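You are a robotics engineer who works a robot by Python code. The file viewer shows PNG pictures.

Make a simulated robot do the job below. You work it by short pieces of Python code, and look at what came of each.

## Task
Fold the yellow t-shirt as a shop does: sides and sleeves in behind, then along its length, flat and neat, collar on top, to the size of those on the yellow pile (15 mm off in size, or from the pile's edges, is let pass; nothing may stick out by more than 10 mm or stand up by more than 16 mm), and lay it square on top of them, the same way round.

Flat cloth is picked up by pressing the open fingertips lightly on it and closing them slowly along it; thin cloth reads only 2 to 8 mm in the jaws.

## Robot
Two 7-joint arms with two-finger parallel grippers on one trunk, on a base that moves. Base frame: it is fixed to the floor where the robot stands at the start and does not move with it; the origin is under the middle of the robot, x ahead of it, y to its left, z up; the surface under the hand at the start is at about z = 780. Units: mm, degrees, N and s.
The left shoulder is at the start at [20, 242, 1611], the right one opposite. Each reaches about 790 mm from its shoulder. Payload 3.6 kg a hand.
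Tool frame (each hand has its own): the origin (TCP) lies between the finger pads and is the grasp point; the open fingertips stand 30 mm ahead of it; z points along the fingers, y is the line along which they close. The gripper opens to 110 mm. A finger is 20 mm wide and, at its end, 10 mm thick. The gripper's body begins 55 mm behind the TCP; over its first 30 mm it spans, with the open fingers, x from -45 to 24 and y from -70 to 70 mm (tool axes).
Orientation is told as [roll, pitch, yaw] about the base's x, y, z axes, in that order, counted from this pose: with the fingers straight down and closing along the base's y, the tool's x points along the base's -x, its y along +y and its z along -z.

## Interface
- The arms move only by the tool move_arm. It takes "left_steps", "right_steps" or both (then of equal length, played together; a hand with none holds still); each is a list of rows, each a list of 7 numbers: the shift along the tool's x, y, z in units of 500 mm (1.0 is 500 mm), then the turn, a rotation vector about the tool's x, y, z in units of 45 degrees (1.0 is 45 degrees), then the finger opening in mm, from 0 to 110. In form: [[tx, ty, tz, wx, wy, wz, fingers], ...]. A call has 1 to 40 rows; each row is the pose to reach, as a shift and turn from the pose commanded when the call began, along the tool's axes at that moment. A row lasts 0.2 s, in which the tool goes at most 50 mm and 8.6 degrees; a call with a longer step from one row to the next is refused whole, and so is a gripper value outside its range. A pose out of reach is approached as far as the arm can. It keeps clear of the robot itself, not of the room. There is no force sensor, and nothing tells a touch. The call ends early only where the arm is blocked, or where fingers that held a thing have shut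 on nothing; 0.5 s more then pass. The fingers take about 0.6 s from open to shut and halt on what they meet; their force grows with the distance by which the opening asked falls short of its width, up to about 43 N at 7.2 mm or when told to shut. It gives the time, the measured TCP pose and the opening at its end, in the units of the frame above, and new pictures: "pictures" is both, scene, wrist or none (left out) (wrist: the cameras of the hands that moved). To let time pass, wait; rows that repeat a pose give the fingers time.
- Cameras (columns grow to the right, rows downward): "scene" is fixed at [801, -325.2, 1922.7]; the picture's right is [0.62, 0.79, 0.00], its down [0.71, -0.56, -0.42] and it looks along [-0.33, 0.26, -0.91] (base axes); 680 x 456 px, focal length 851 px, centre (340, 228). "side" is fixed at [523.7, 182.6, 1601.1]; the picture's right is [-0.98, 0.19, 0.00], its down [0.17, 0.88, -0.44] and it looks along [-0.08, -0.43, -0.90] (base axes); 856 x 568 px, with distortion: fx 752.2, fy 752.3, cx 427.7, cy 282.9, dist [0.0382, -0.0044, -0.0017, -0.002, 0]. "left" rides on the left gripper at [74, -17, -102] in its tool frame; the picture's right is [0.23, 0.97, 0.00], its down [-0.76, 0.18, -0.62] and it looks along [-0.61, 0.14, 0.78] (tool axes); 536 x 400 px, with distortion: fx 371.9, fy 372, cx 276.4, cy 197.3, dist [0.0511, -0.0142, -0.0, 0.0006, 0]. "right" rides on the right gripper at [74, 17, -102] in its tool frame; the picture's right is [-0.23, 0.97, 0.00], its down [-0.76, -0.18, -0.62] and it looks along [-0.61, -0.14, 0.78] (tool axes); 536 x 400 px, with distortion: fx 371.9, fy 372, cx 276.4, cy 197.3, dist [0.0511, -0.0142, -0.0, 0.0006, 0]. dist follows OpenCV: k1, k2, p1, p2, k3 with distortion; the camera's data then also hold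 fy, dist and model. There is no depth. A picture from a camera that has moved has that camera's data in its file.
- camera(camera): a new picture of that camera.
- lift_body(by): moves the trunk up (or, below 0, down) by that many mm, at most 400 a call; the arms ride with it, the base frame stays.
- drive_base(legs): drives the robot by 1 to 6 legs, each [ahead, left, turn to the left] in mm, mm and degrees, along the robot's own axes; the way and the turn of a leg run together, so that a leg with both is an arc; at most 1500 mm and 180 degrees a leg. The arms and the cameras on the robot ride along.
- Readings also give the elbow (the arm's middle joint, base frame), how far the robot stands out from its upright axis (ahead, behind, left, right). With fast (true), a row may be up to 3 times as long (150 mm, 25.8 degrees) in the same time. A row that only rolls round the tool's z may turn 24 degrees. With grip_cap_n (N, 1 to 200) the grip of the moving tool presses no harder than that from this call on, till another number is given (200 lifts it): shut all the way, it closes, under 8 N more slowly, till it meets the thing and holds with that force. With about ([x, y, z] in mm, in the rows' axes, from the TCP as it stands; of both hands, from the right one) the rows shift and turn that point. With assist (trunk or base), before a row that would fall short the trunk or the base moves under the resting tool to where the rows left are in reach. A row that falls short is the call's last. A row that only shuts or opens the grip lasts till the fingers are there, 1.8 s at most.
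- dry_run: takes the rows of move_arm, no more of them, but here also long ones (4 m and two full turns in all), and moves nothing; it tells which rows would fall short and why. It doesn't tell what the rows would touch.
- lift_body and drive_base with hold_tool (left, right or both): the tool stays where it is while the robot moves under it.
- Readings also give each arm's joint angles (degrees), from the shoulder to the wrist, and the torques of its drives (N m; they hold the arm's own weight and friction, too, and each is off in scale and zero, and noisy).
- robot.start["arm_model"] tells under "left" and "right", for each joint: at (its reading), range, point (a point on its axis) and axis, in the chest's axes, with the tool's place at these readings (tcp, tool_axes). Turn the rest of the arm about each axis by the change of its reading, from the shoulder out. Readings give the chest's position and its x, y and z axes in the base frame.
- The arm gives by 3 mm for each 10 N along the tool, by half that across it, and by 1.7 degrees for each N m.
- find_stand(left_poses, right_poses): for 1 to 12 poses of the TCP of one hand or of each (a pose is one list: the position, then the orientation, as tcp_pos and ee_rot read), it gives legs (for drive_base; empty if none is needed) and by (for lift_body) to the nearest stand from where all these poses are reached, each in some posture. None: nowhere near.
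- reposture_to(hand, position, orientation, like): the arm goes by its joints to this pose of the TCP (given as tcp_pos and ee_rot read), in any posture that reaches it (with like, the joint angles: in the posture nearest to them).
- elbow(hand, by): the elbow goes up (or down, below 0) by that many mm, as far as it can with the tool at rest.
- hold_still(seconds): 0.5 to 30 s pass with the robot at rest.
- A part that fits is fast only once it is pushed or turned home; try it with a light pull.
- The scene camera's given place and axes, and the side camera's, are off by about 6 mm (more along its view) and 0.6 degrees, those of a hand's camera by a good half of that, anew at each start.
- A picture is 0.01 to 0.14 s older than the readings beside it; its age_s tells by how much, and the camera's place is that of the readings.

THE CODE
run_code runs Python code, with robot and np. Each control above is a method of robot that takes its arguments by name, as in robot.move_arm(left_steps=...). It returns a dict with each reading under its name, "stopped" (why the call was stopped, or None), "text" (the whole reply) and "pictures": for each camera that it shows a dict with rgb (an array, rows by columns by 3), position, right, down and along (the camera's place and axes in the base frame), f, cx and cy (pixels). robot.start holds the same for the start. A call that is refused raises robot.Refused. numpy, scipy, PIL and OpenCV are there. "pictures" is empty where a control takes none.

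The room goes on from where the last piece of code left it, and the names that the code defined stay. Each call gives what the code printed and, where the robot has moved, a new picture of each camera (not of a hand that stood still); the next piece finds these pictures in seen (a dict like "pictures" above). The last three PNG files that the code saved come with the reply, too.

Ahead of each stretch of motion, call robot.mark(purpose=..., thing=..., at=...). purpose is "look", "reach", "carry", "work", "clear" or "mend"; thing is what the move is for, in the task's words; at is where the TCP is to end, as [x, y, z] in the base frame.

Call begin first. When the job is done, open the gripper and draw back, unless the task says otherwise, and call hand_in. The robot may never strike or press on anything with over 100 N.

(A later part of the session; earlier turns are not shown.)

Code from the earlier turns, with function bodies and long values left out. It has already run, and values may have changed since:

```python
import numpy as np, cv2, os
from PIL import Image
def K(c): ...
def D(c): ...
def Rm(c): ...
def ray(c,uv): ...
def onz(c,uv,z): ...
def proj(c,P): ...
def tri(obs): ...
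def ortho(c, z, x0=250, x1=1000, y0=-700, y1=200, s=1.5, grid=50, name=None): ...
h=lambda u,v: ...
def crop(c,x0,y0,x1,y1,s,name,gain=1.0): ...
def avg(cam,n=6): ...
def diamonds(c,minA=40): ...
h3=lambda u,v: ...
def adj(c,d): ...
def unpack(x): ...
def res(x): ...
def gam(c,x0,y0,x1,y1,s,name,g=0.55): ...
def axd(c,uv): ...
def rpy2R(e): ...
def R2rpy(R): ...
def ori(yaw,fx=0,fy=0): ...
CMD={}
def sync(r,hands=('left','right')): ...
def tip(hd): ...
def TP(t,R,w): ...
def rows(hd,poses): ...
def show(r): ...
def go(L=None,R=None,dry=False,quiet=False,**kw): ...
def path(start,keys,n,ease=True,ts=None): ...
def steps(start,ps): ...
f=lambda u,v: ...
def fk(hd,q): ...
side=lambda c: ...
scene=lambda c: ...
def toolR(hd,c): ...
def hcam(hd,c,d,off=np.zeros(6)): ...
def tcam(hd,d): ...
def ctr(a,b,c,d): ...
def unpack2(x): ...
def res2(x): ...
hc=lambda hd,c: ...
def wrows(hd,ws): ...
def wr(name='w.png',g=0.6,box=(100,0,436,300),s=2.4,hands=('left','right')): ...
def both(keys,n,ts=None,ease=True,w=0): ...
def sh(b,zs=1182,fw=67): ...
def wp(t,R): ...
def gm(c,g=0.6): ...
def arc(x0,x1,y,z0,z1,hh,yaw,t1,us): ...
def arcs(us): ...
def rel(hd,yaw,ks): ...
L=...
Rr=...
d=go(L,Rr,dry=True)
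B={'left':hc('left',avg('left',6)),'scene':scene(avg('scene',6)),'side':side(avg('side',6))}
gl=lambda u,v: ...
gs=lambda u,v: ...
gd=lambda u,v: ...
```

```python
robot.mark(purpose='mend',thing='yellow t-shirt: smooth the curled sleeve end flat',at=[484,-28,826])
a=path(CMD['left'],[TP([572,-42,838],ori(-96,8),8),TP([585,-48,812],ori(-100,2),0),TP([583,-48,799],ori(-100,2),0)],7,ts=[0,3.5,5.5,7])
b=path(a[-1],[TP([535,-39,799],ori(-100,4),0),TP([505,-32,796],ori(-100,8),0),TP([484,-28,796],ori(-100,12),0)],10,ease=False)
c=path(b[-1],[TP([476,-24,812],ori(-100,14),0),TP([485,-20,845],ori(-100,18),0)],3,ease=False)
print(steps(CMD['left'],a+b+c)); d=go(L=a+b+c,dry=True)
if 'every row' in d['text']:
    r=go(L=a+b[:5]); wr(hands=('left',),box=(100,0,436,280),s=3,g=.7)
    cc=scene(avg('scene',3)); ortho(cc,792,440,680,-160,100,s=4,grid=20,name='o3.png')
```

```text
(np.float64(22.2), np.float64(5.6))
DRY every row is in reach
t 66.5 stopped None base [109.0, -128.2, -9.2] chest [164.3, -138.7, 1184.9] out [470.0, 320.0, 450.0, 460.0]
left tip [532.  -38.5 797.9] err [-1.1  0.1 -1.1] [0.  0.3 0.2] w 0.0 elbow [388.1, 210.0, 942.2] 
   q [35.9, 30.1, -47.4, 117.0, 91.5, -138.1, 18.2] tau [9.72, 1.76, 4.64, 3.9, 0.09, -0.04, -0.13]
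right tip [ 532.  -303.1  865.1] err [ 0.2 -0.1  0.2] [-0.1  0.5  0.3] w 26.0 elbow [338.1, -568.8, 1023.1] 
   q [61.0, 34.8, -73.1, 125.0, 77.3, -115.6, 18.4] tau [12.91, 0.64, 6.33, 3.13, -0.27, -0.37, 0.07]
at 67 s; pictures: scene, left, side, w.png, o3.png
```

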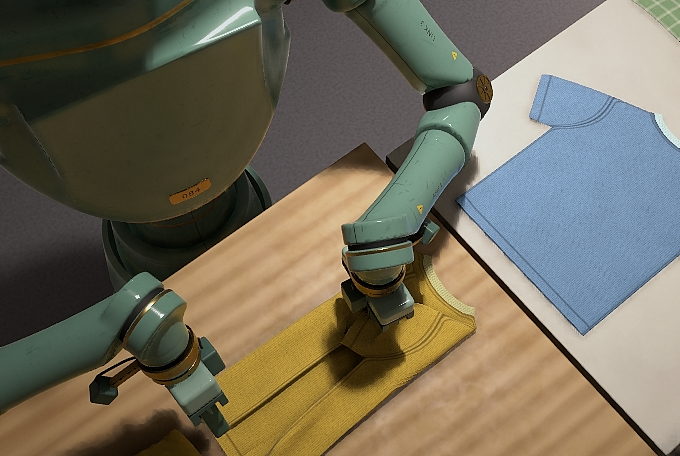

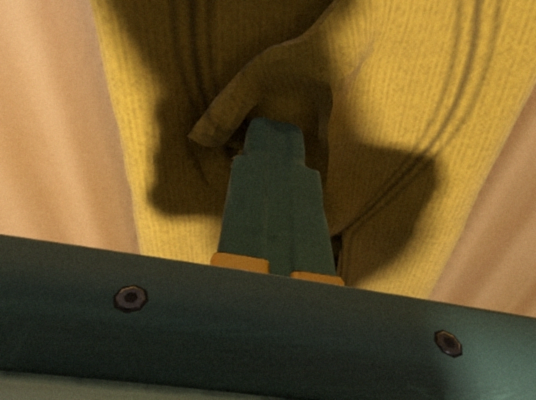

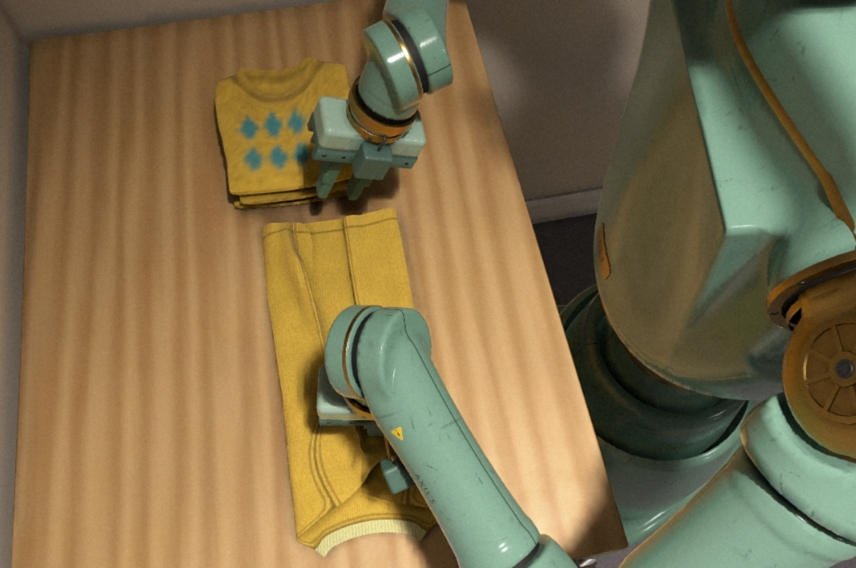

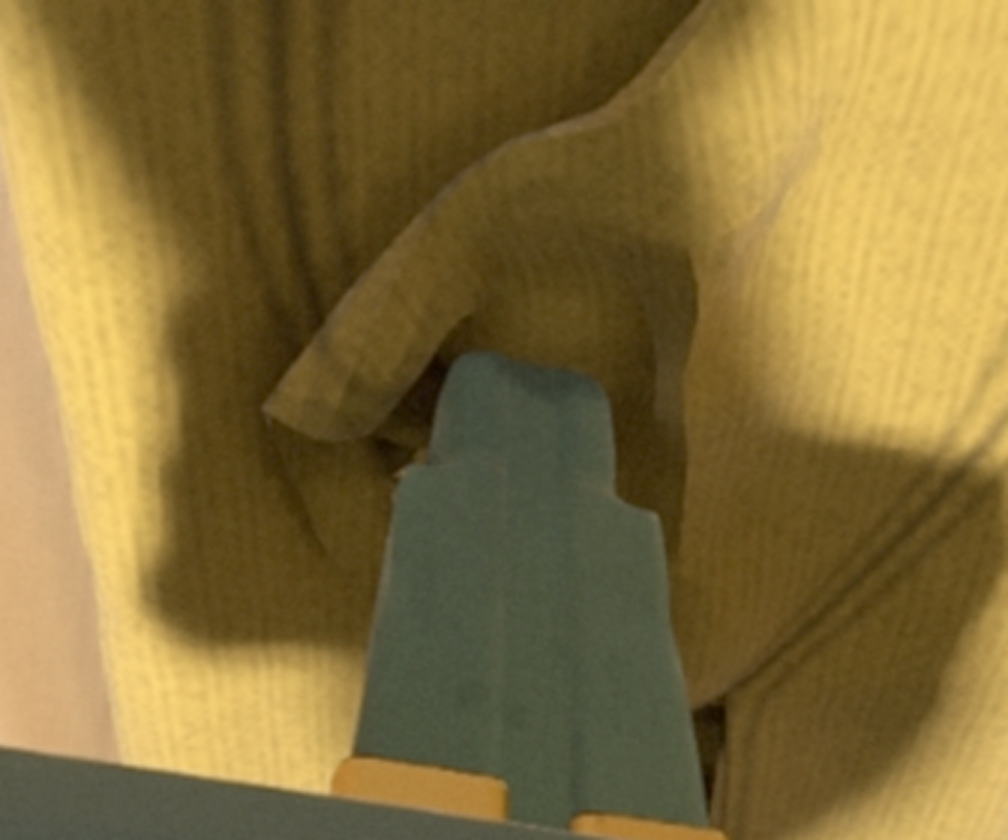

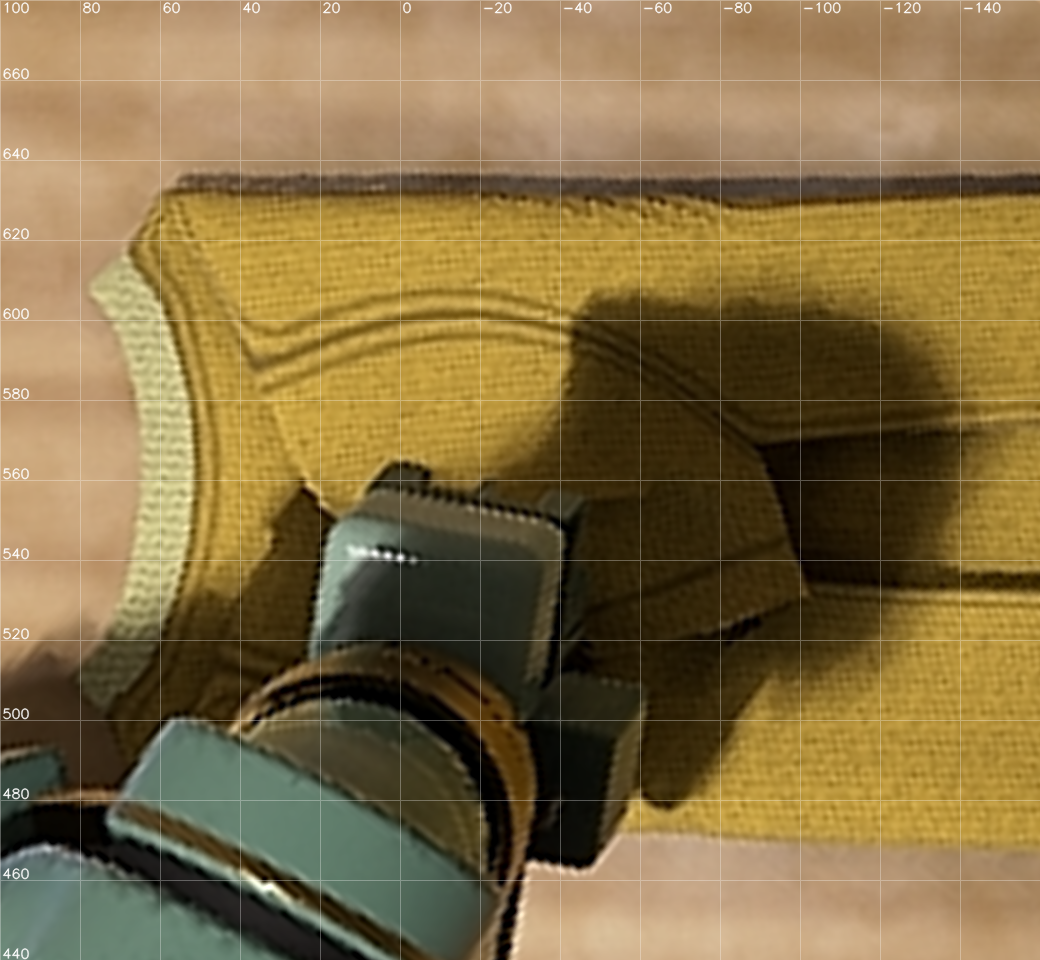

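```python
b2=path(CMD['left'],[TP([510,-32,799],ori(-100,7),0),TP([490,-27,800],ori(-100,11),0),TP([478,-26,815],ori(-100,14),0),TP([488,-30,850],ori(-104,16),0)],8,ease=False)
r=go(L=b2); wr(hands=('left',),box=(60,0,476,280),s=3,g=.7)
cc=scene(avg('scene',3)); ortho(cc,792,440,680,-160,100,s=4,grid=20,name='o3.png')
```

```text
t 68.6 stopped None base [109.0, -128.2, -9.2] chest [164.2, -138.9, 1184.6] out [460.0, 320.0, 480.0, 460.0]
left tip [486.7 -30.4 848.9] err [-1.3 -0.5 -1.1] [ 0.2  0.  -0. ] w 0.0 elbow [395.0, 240.2, 963.9] 
   q [39.5, 37.2, -58.2, 138.2, 92.4, -146.6, 36.6] tau [8.39, 3.07, 4.65, 3.84, -0.14, -0.08, -0.1]
right tip [ 531.8 -303.   864.8] err [ 0.   0.  -0.1] [-0.1  0.5  0.3] w 26.0 elbow [338.0, -569.0, 1021.9] 
   q [61.0, 34.8, -73.2, 125.0, 77.3, -115.7, 18.4] tau [13.38, 0.67, 6.09, 3.24, -0.24, -0.29, 0.09]
at 69 s; pictures: scene, left, side, w.png, o3.png
```

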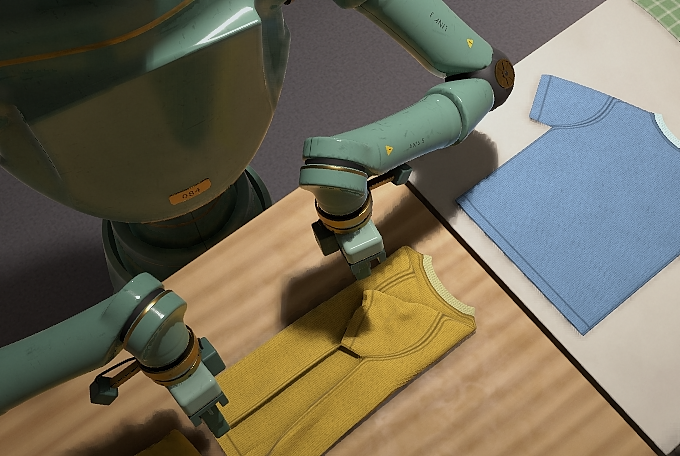

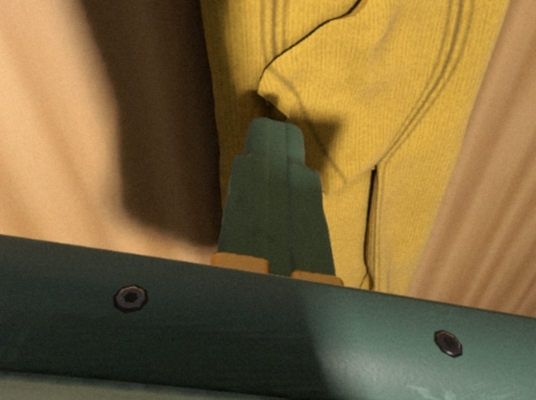

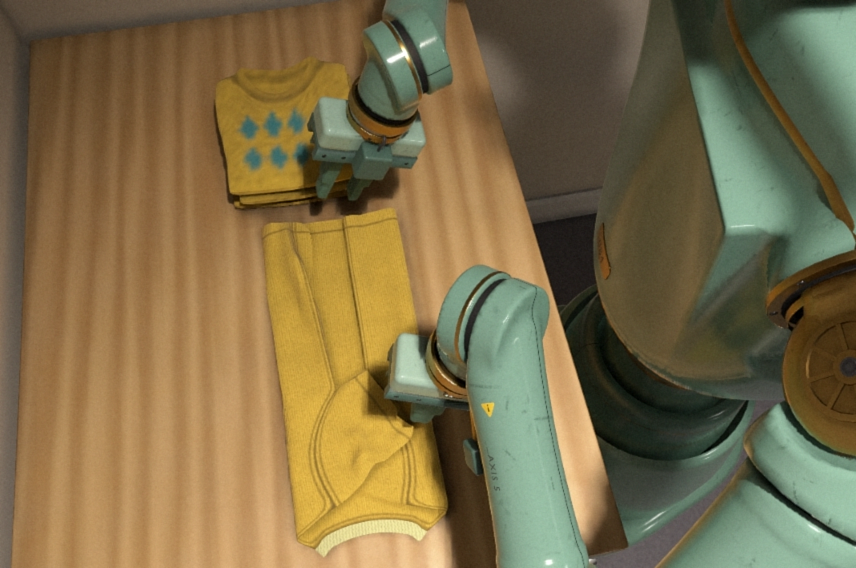

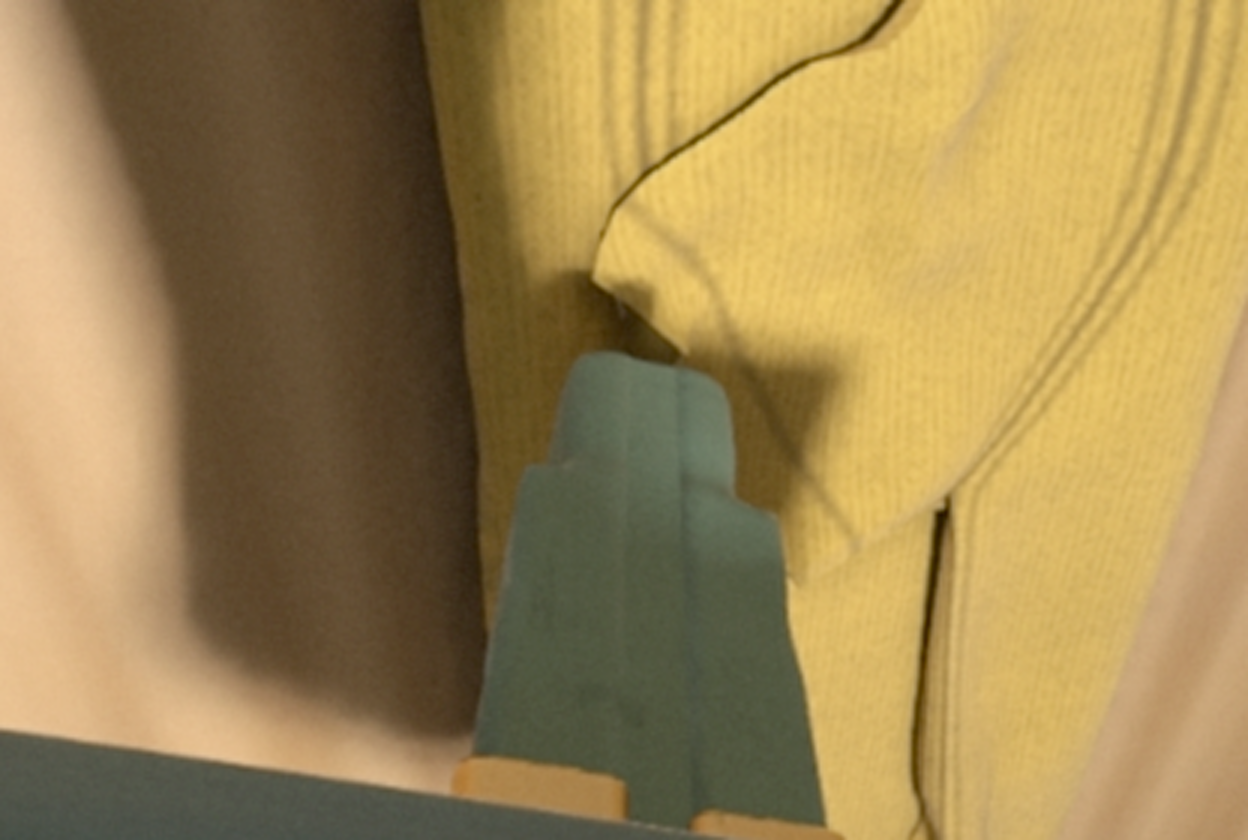

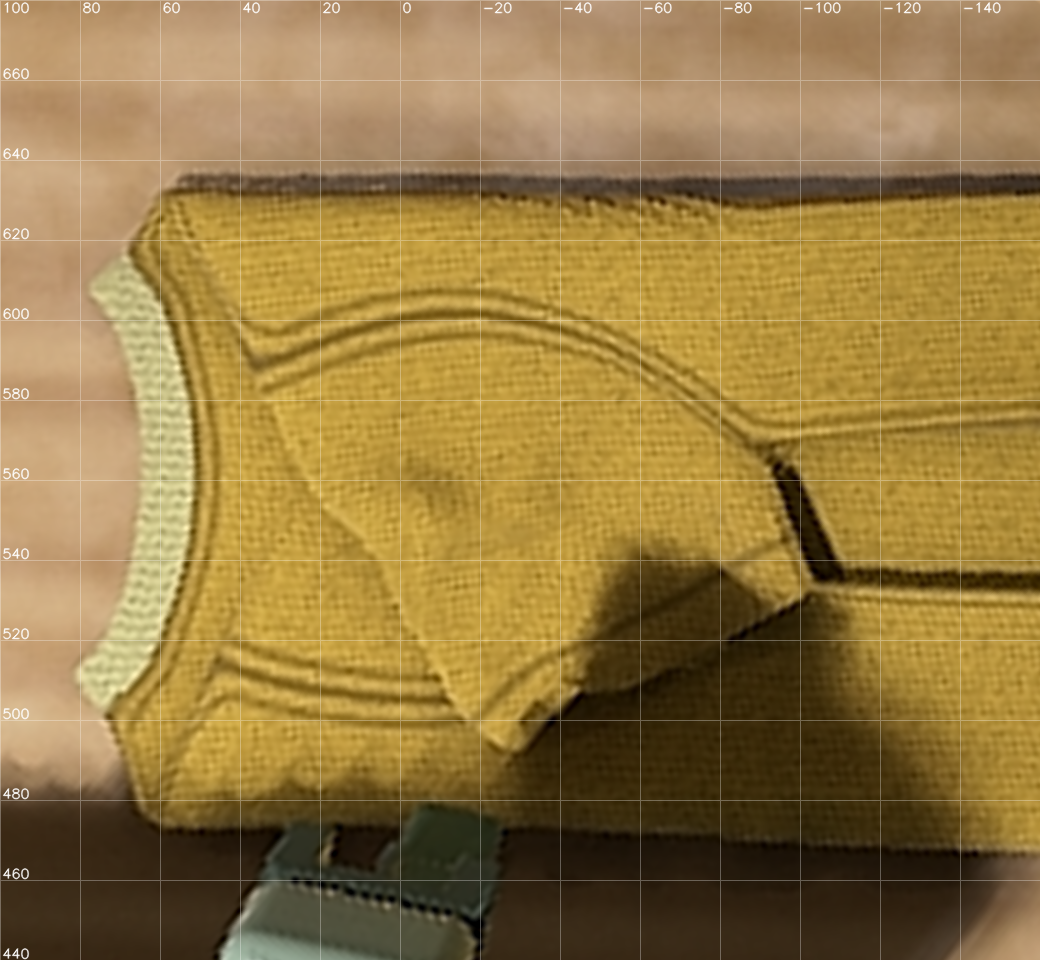

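```python
c=side(avg('side',3)); ortho(c,787,440,680,-360,120,s=3,grid=20,name='o2.png')
W=48
gL=lambda x,y,z,w,fy=0:TP([x,y,z],ori(-180,0,fy),w)
gR=lambda x,y,z,w,fy=0:TP([x,y,z],ori(0,8,fy),w)
La=path(CMD['left'],[TP([600,-130,858],ori(-140,6),30),gL(619,-279,835,W)],14,ts=[0,1,2])
Ra=path(CMD['right'],[TP([485,-288,858],ori(30,12),40),gR(480,-279,838,W)],14,ts=[0,1.2,2])
print(steps(CMD['left'],La),steps(CMD['right'],Ra))
Lb=[gL(619,-279,782,W)];Rb=[gR(480,-279,785,W)]
for u in np.linspace(0,1,13)[1:]:
    th=np.pi*u; y=-139-140*np.cos(th); z=783+25*u+120*np.sin(th)
    Lb.append(gL(619+2*u,y,z,0,-25*u)); Rb.append(gR(480+4*u,y,z+3,0,-25*u))
d=go(La+Lb,Ra+Rb,dry=True)
```

```text
(np.float64(26.1), np.float64(7.1)) (np.float64(6.8), np.float64(8.7))
DRY right hand would fall short: row 24, 25, 26, 27 (row 24: joint 2 at its end (1 is at the shoulder); short by 13.0 mm and 1.0 degrees; no clear posture reaches the last pose from here; it does with the base -141.0 mm ahead and 141.0 to the left; with assist the robot looks for a place from which the rows are in reach)
at 69 s; pictures: scene, side, o2.png
```

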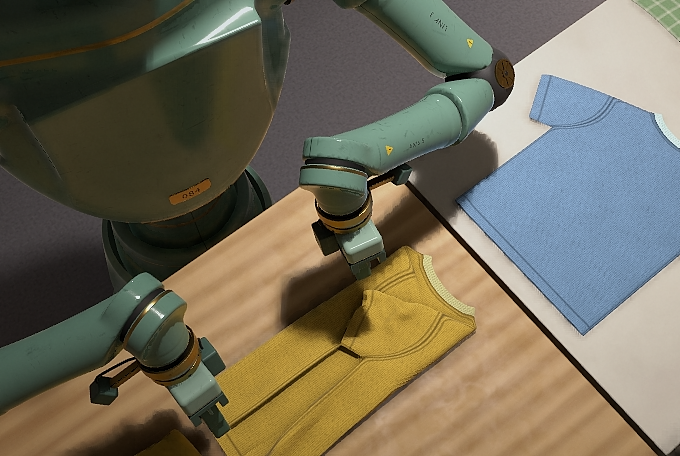

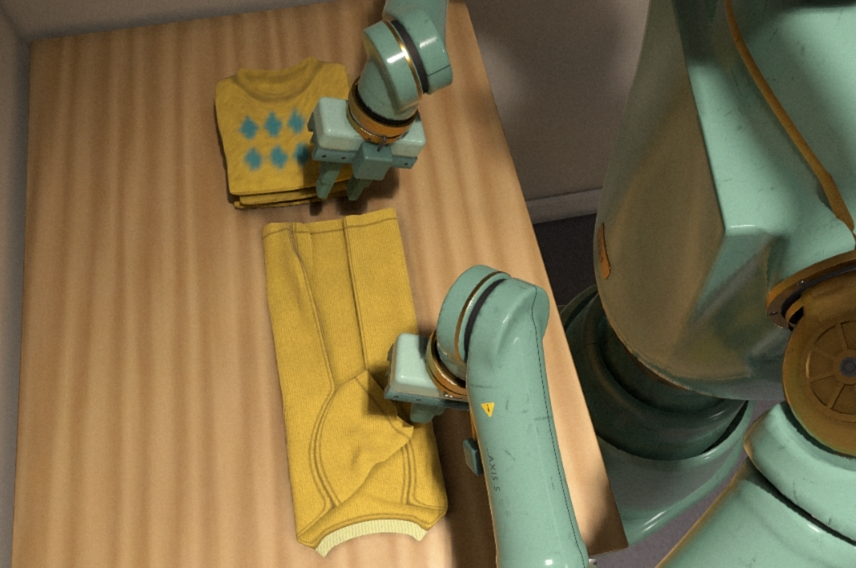

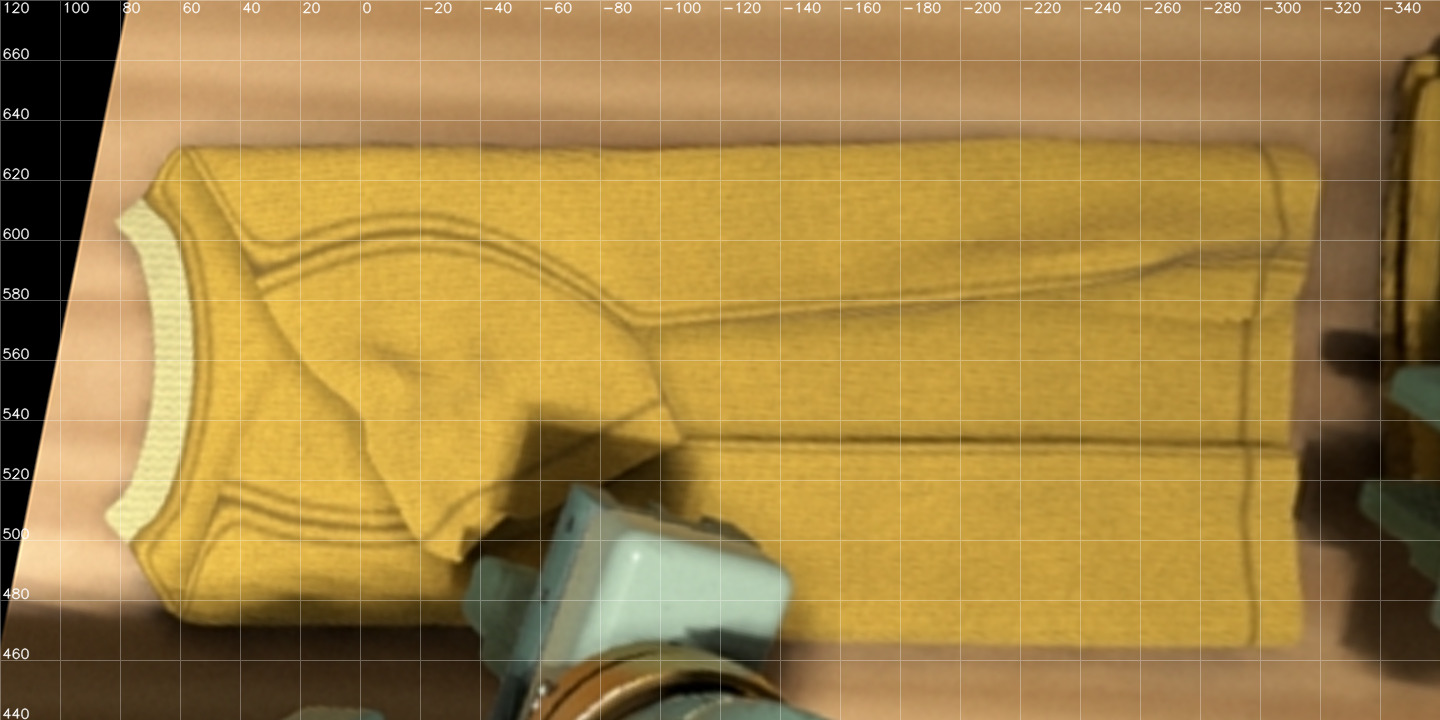

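```python
for yo,ye,ln in [(-320,-86,20),(-335,-100,20),(-335,-100,14),(-335,-90,14),(-345,-110,25)]:
    ks=[(-279,783,0),(-295,840,0),(yo,892,0),(yo+50,905,-3),((yo+ye)/2,905,-ln*.3),(ye-45,868,-ln*.7),(ye-12,830,-ln*.9),(ye,808,-ln)]
    Lb=[gL(619,y,z,0,f) for y,z,f in ks]; Rb=[gR(481,y,z+3,0,f) for y,z,f in ks]
    print(yo,ye,ln); d=go(La+Lb,Ra+Rb,dry=True)
```

```text
-320 -86 20
DRY every row is in reach
-335 -100 20
DRY every row is in reach
-335 -100 14
DRY every row is in reach
-335 -90 14
DRY every row is in reach
-345 -110 25
DRY left hand would fall short: row 17 (row 17: joint 2 at its end (1 is at the shoulder); short by 7.0 mm and 0.0 degrees; another posture of the arm reaches the last pose; with assist the robot looks for a place from which the rows are in reach)
at 69 s; pictures: scene, side
```

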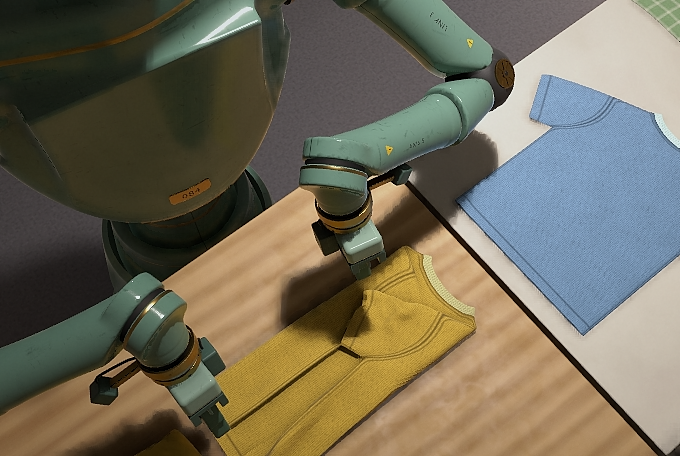

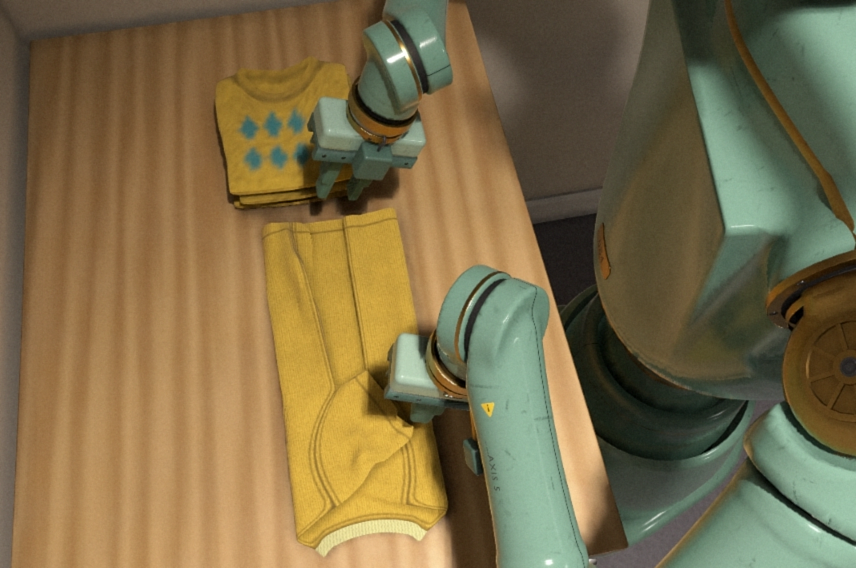

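```python
robot.mark(purpose='reach',thing='yellow t-shirt, hem corners',at=[619,-279,812])
La=path(CMD['left'],[TP([600,-130,858],ori(-140,6),30),gL(619,-277,835,W)],15,ts=[0,1,2])
Ra=path(CMD['right'],[TP([485,-288,858],ori(30,12),40),gR(480,-277,838,W)],15,ts=[0,1.2,2])
r=go(La,Ra)
cl=gm(hc('left',avg('left',3))); cr=gm(hc('right',avg('right',3)))
a=ortho(cl,787,440,680,-350,-210,s=4,grid=10); b=ortho(cr,787,440,680,-350,-210,s=4,grid=10)
Image.fromarray(np.hstack([a,b])).save('o1.png')
```

```text
t 72.8 stopped None base [109.0, -128.2, -9.2] chest [164.4, -139.0, 1184.9] out [620.0, 320.0, 310.0, 440.0]
left tip [ 617.9 -277.   833.8] err [-1.  -0.1 -1.2] [ 0.2  0.1 -0.1] w 47.0 elbow [462.1, -34.9, 1029.9] 
   q [64.8, -12.7, -54.3, 54.8, 80.9, -123.8, -76.1] tau [14.92, -3.88, 3.26, 4.31, 0.06, -0.03, -0.05]
right tip [ 479.4 -277.2  838.7] err [-0.4 -0.1  0.7] [-0.2  0.3  0.4] w 47.0 elbow [356.1, -548.1, 1022.0] 
   q [63.0, 30.1, -77.4, 121.3, 94.6, -121.3, 116.0] tau [12.83, 0.26, 6.87, 3.55, 0.05, -0.1, 0.1]
at 73 s; pictures: scene, right, left, side, o1.png
```

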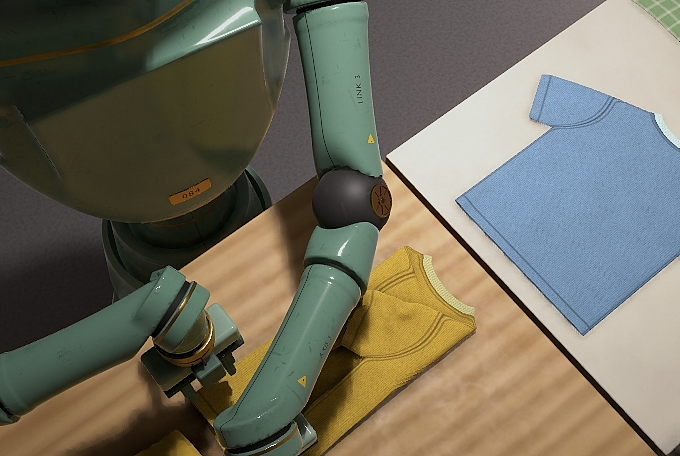

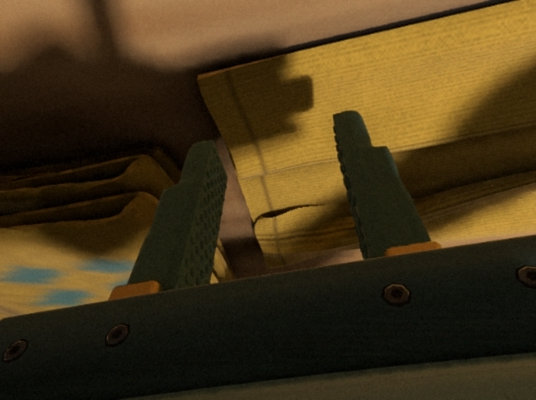

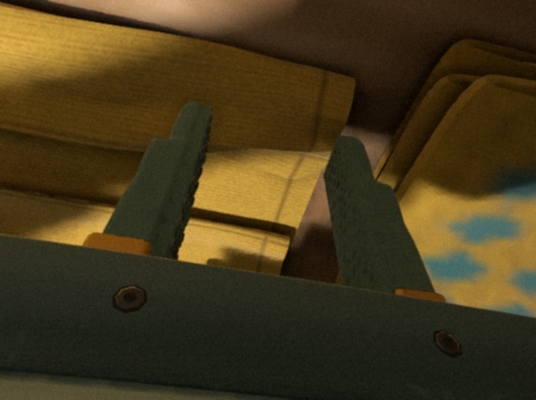

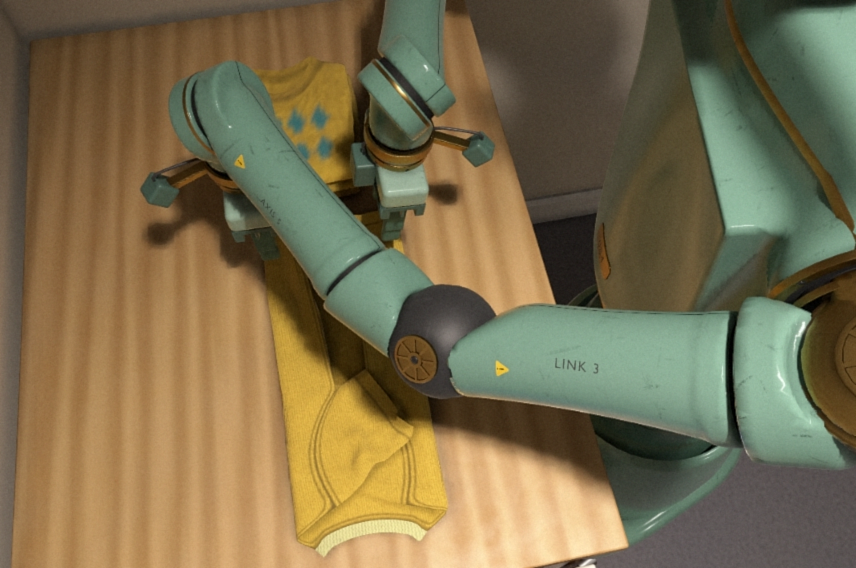

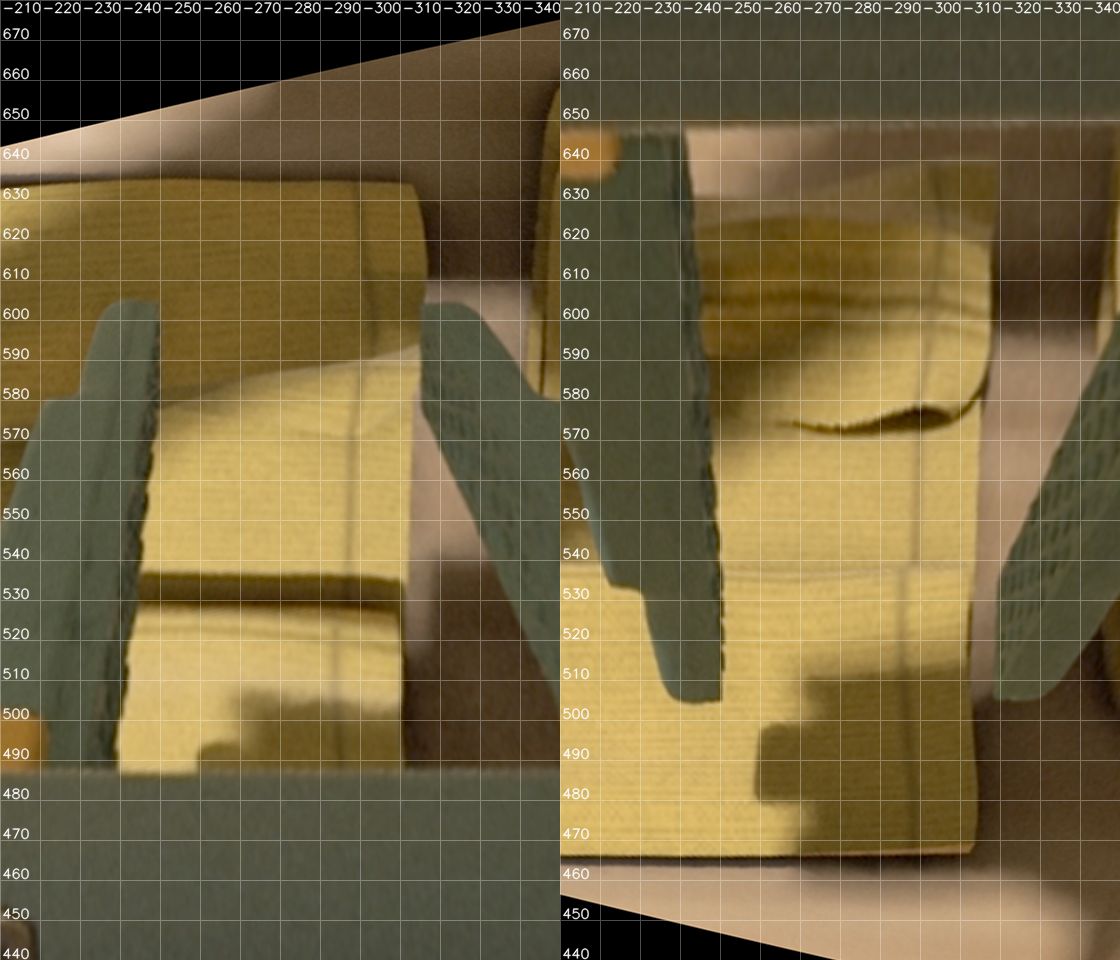

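```python
L=[gL(622,-278,z,W) for z in (818,802,792,786,782)]; Rr=[gR(480,-277,z,W) for z in (821,805,795,789,785)]
r=go(L,Rr); wr(box=(60,0,476,300),s=2,g=0.55)
```

```text
t 74.0 stopped None base [109.0, -128.2, -9.2] chest [163.0, -138.2, 1185.7] out [620.0, 320.0, 310.0, 440.0]
left tip [ 620.7 -278.   783.9] err [-1.3 -0.1  1.9] [ 0.2 -0.  -0.2] w 47.0 elbow [453.0, -44.0, 1025.0] 
   q [63.3, -14.6, -56.9, 44.9, 72.8, -110.2, -86.7] tau [12.13, -3.74, 2.52, 3.67, 0.12, 0.02, -0.17]
right tip [ 479.  -276.8  788.1] err [-0.9  0.3  3.1] [-0.3  0.2  0.4] w 47.0 elbow [333.0, -541.0, 990.8] 
   q [54.9, 29.4, -76.9, 116.1, 82.9, -115.6, 108.2] tau [9.28, -0.92, 4.47, 2.72, 0.13, 0.14, 0.09]
at 74 s; pictures: scene, right, left, side, w.png
```

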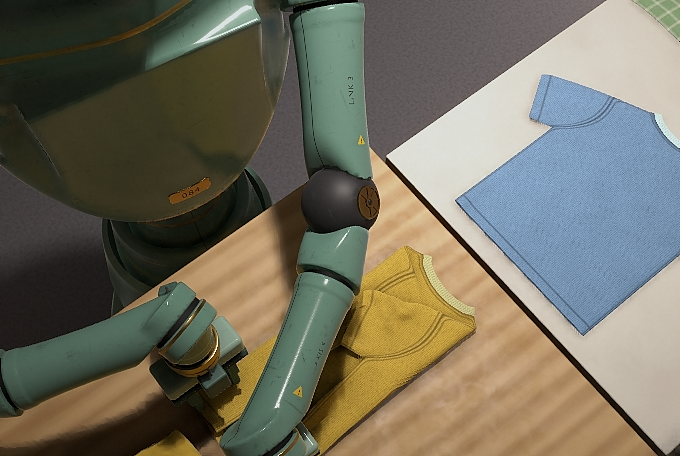

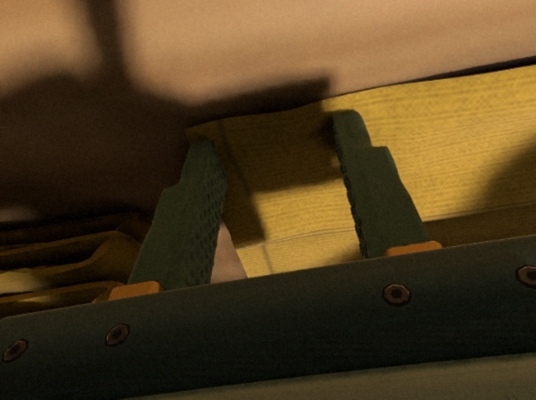

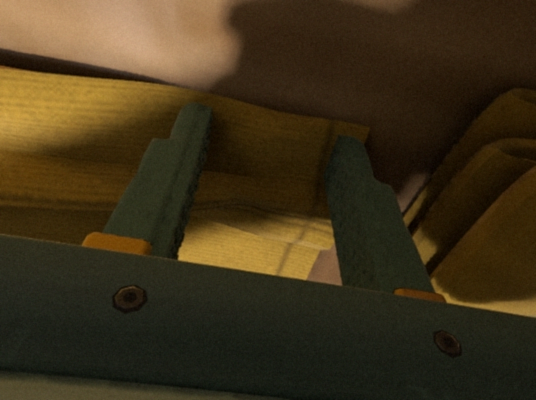

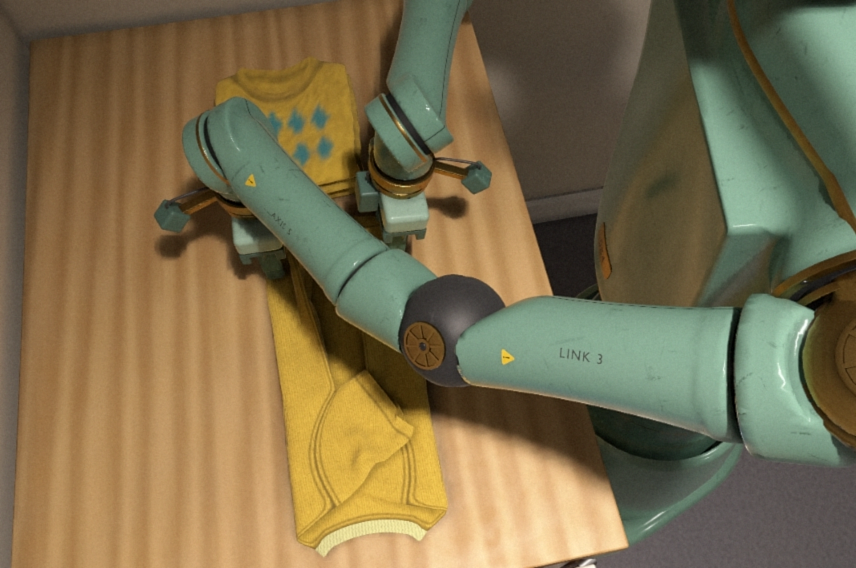

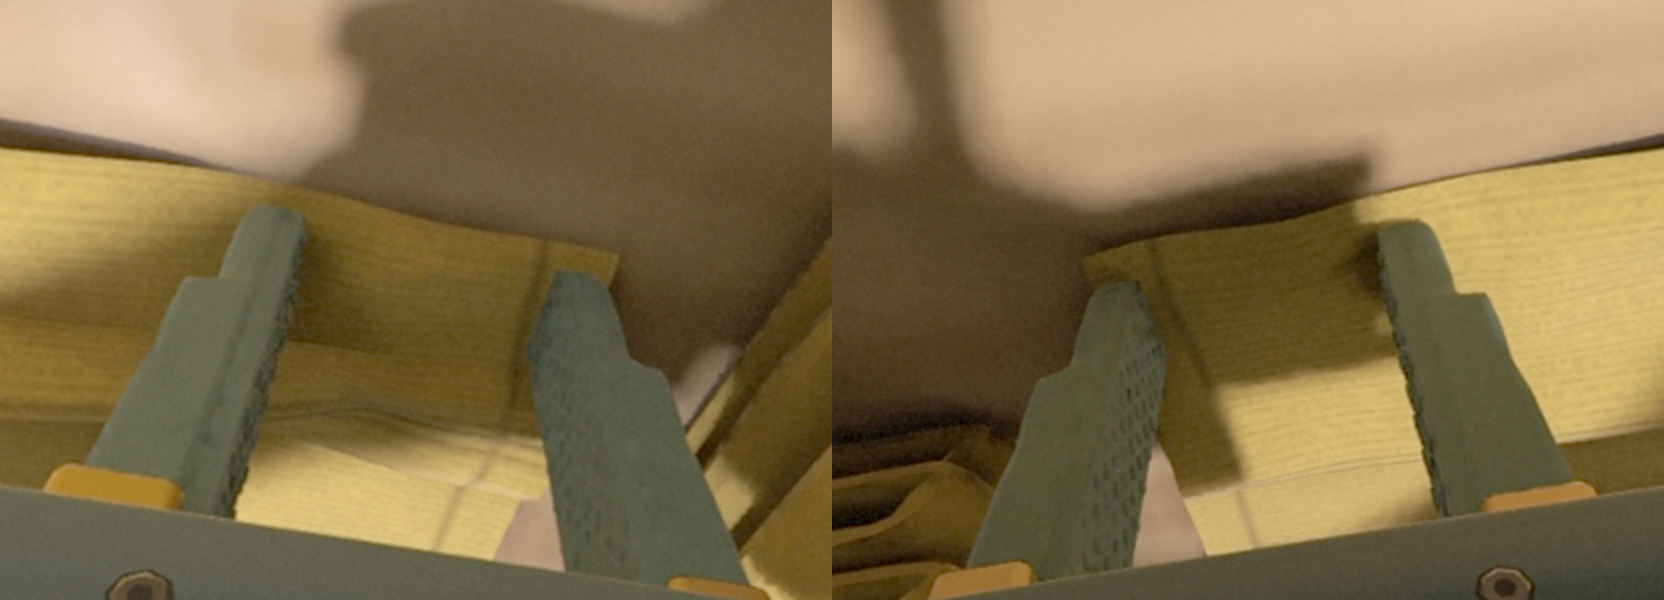

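```python
ws=[42,37,32,27,22,17,12,6,0]
r=go(wrows('left',ws),wrows('right',ws)); wr(box=(160,50,380,260),s=3.6,g=0.5)
```

```text
t 82.0 stopped None base [109.0, -128.2, -9.2] chest [163.2, -138.2, 1185.4] out [620.0, 320.0, 310.0, 440.0]
left tip [ 620.7 -278.6  784. ] err [-1.1 -0.5  2. ] [-0.1  0.3 -0.2] w 6.5 elbow [453.0, -44.0, 1025.0] 
   q [63.4, -14.7, -56.7, 44.8, 72.9, -110.1, -87.0] tau [12.47, -4.25, 2.52, 3.7, 0.0, 0.16, -0.07]
right tip [ 479.3 -277.   788.2] err [-0.4 -0.1  3.2] [0.1 0.5 0.6] w 7.5 elbow [333.1, -541.8, 991.1] 
   q [55.0, 29.5, -76.7, 116.0, 83.3, -115.2, 107.5] tau [9.8, 0.05, 4.4, 2.89, 0.11, 0.0, 0.08]
at 82 s; pictures: scene, right, left, side, w.png
```

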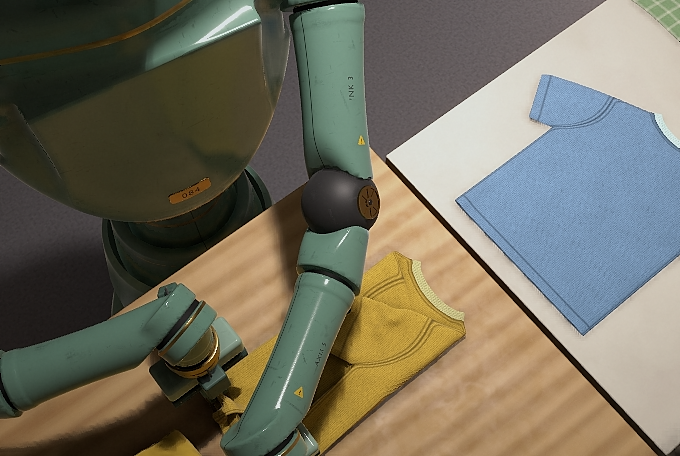

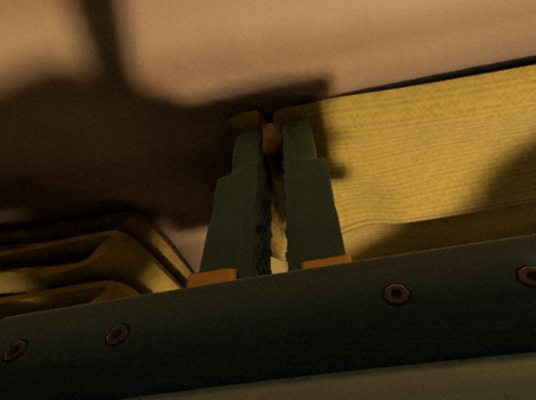

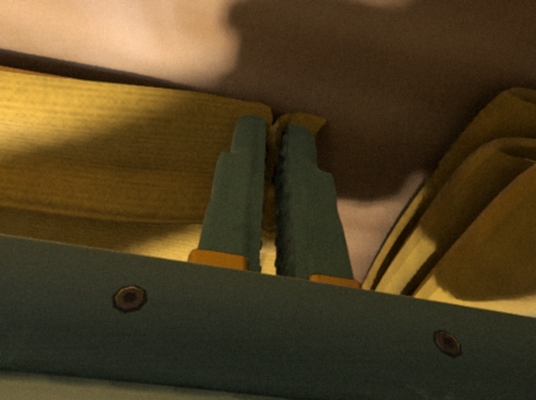

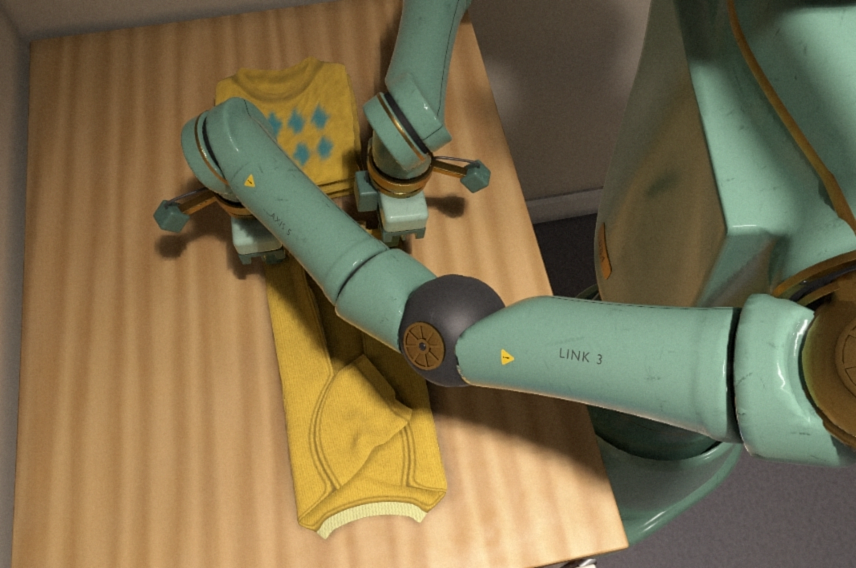

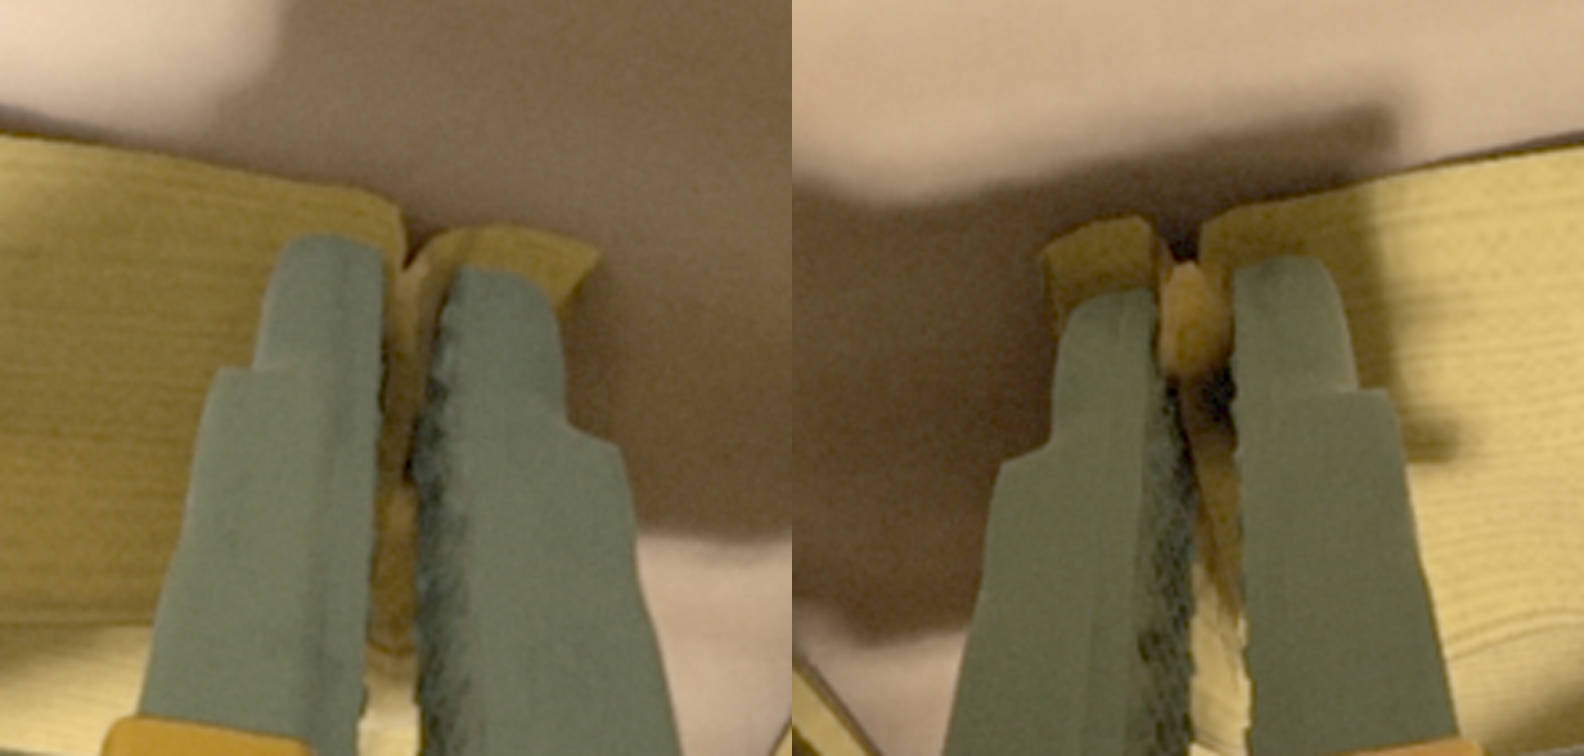

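```python
robot.mark(purpose='work',thing='yellow t-shirt: fold along its length, hem up to the shoulders',at=[621,-75,836])
L=path(CMD['left'],[gL(622,-292,835,0),gL(622,-325,892,0)],8); Rr=path(CMD['right'],[gR(480,-291,839,0),gR(480,-324,896,0)],8)
d=go(L,Rr,dry=True)
if 'every row' in d['text']:
    r=go(L,Rr); wr(box=(0,0,536,300),s=1.6,g=0.55)
    c=scene(avg('scene',3)); ortho(c,785,440,680,-360,120,s=3,grid=20,name='o3.png')
    c=side(avg('side',3)); ortho(c,785,440,680,-360,120,s=3,grid=20,name='o2.png')
```

```text
DRY every row is in reach
t 84.1 stopped None base [109.0, -128.2, -9.2] chest [164.3, -138.9, 1185.4] out [630.0, 320.0, 310.0, 490.0]
left tip [ 621.4 -325.1  891.4] err [-0.4  0.  -0.6] [-0.1  0.3 -0.1] w 6.2 elbow [456.9, -87.0, 1089.9] 
   q [75.2, -23.3, -50.6, 38.6, 81.0, -122.8, -78.7] tau [14.88, -3.61, 2.69, 4.66, 0.02, 0.08, -0.07]
right tip [ 479.4 -323.9  896.8] err [-0.2 -0.   0.9] [0.1 0.7 0.7] w 7.2 elbow [346.0, -590.0, 1066.0] 
   q [69.9, 39.0, -72.8, 127.5, 107.3, -123.6, 115.0] tau [13.66, 0.47, 7.11, 2.1, 0.07, -0.17, 0.13]
at 84 s; pictures: scene, right, left, side, w.png, o3.png, o2.png
```

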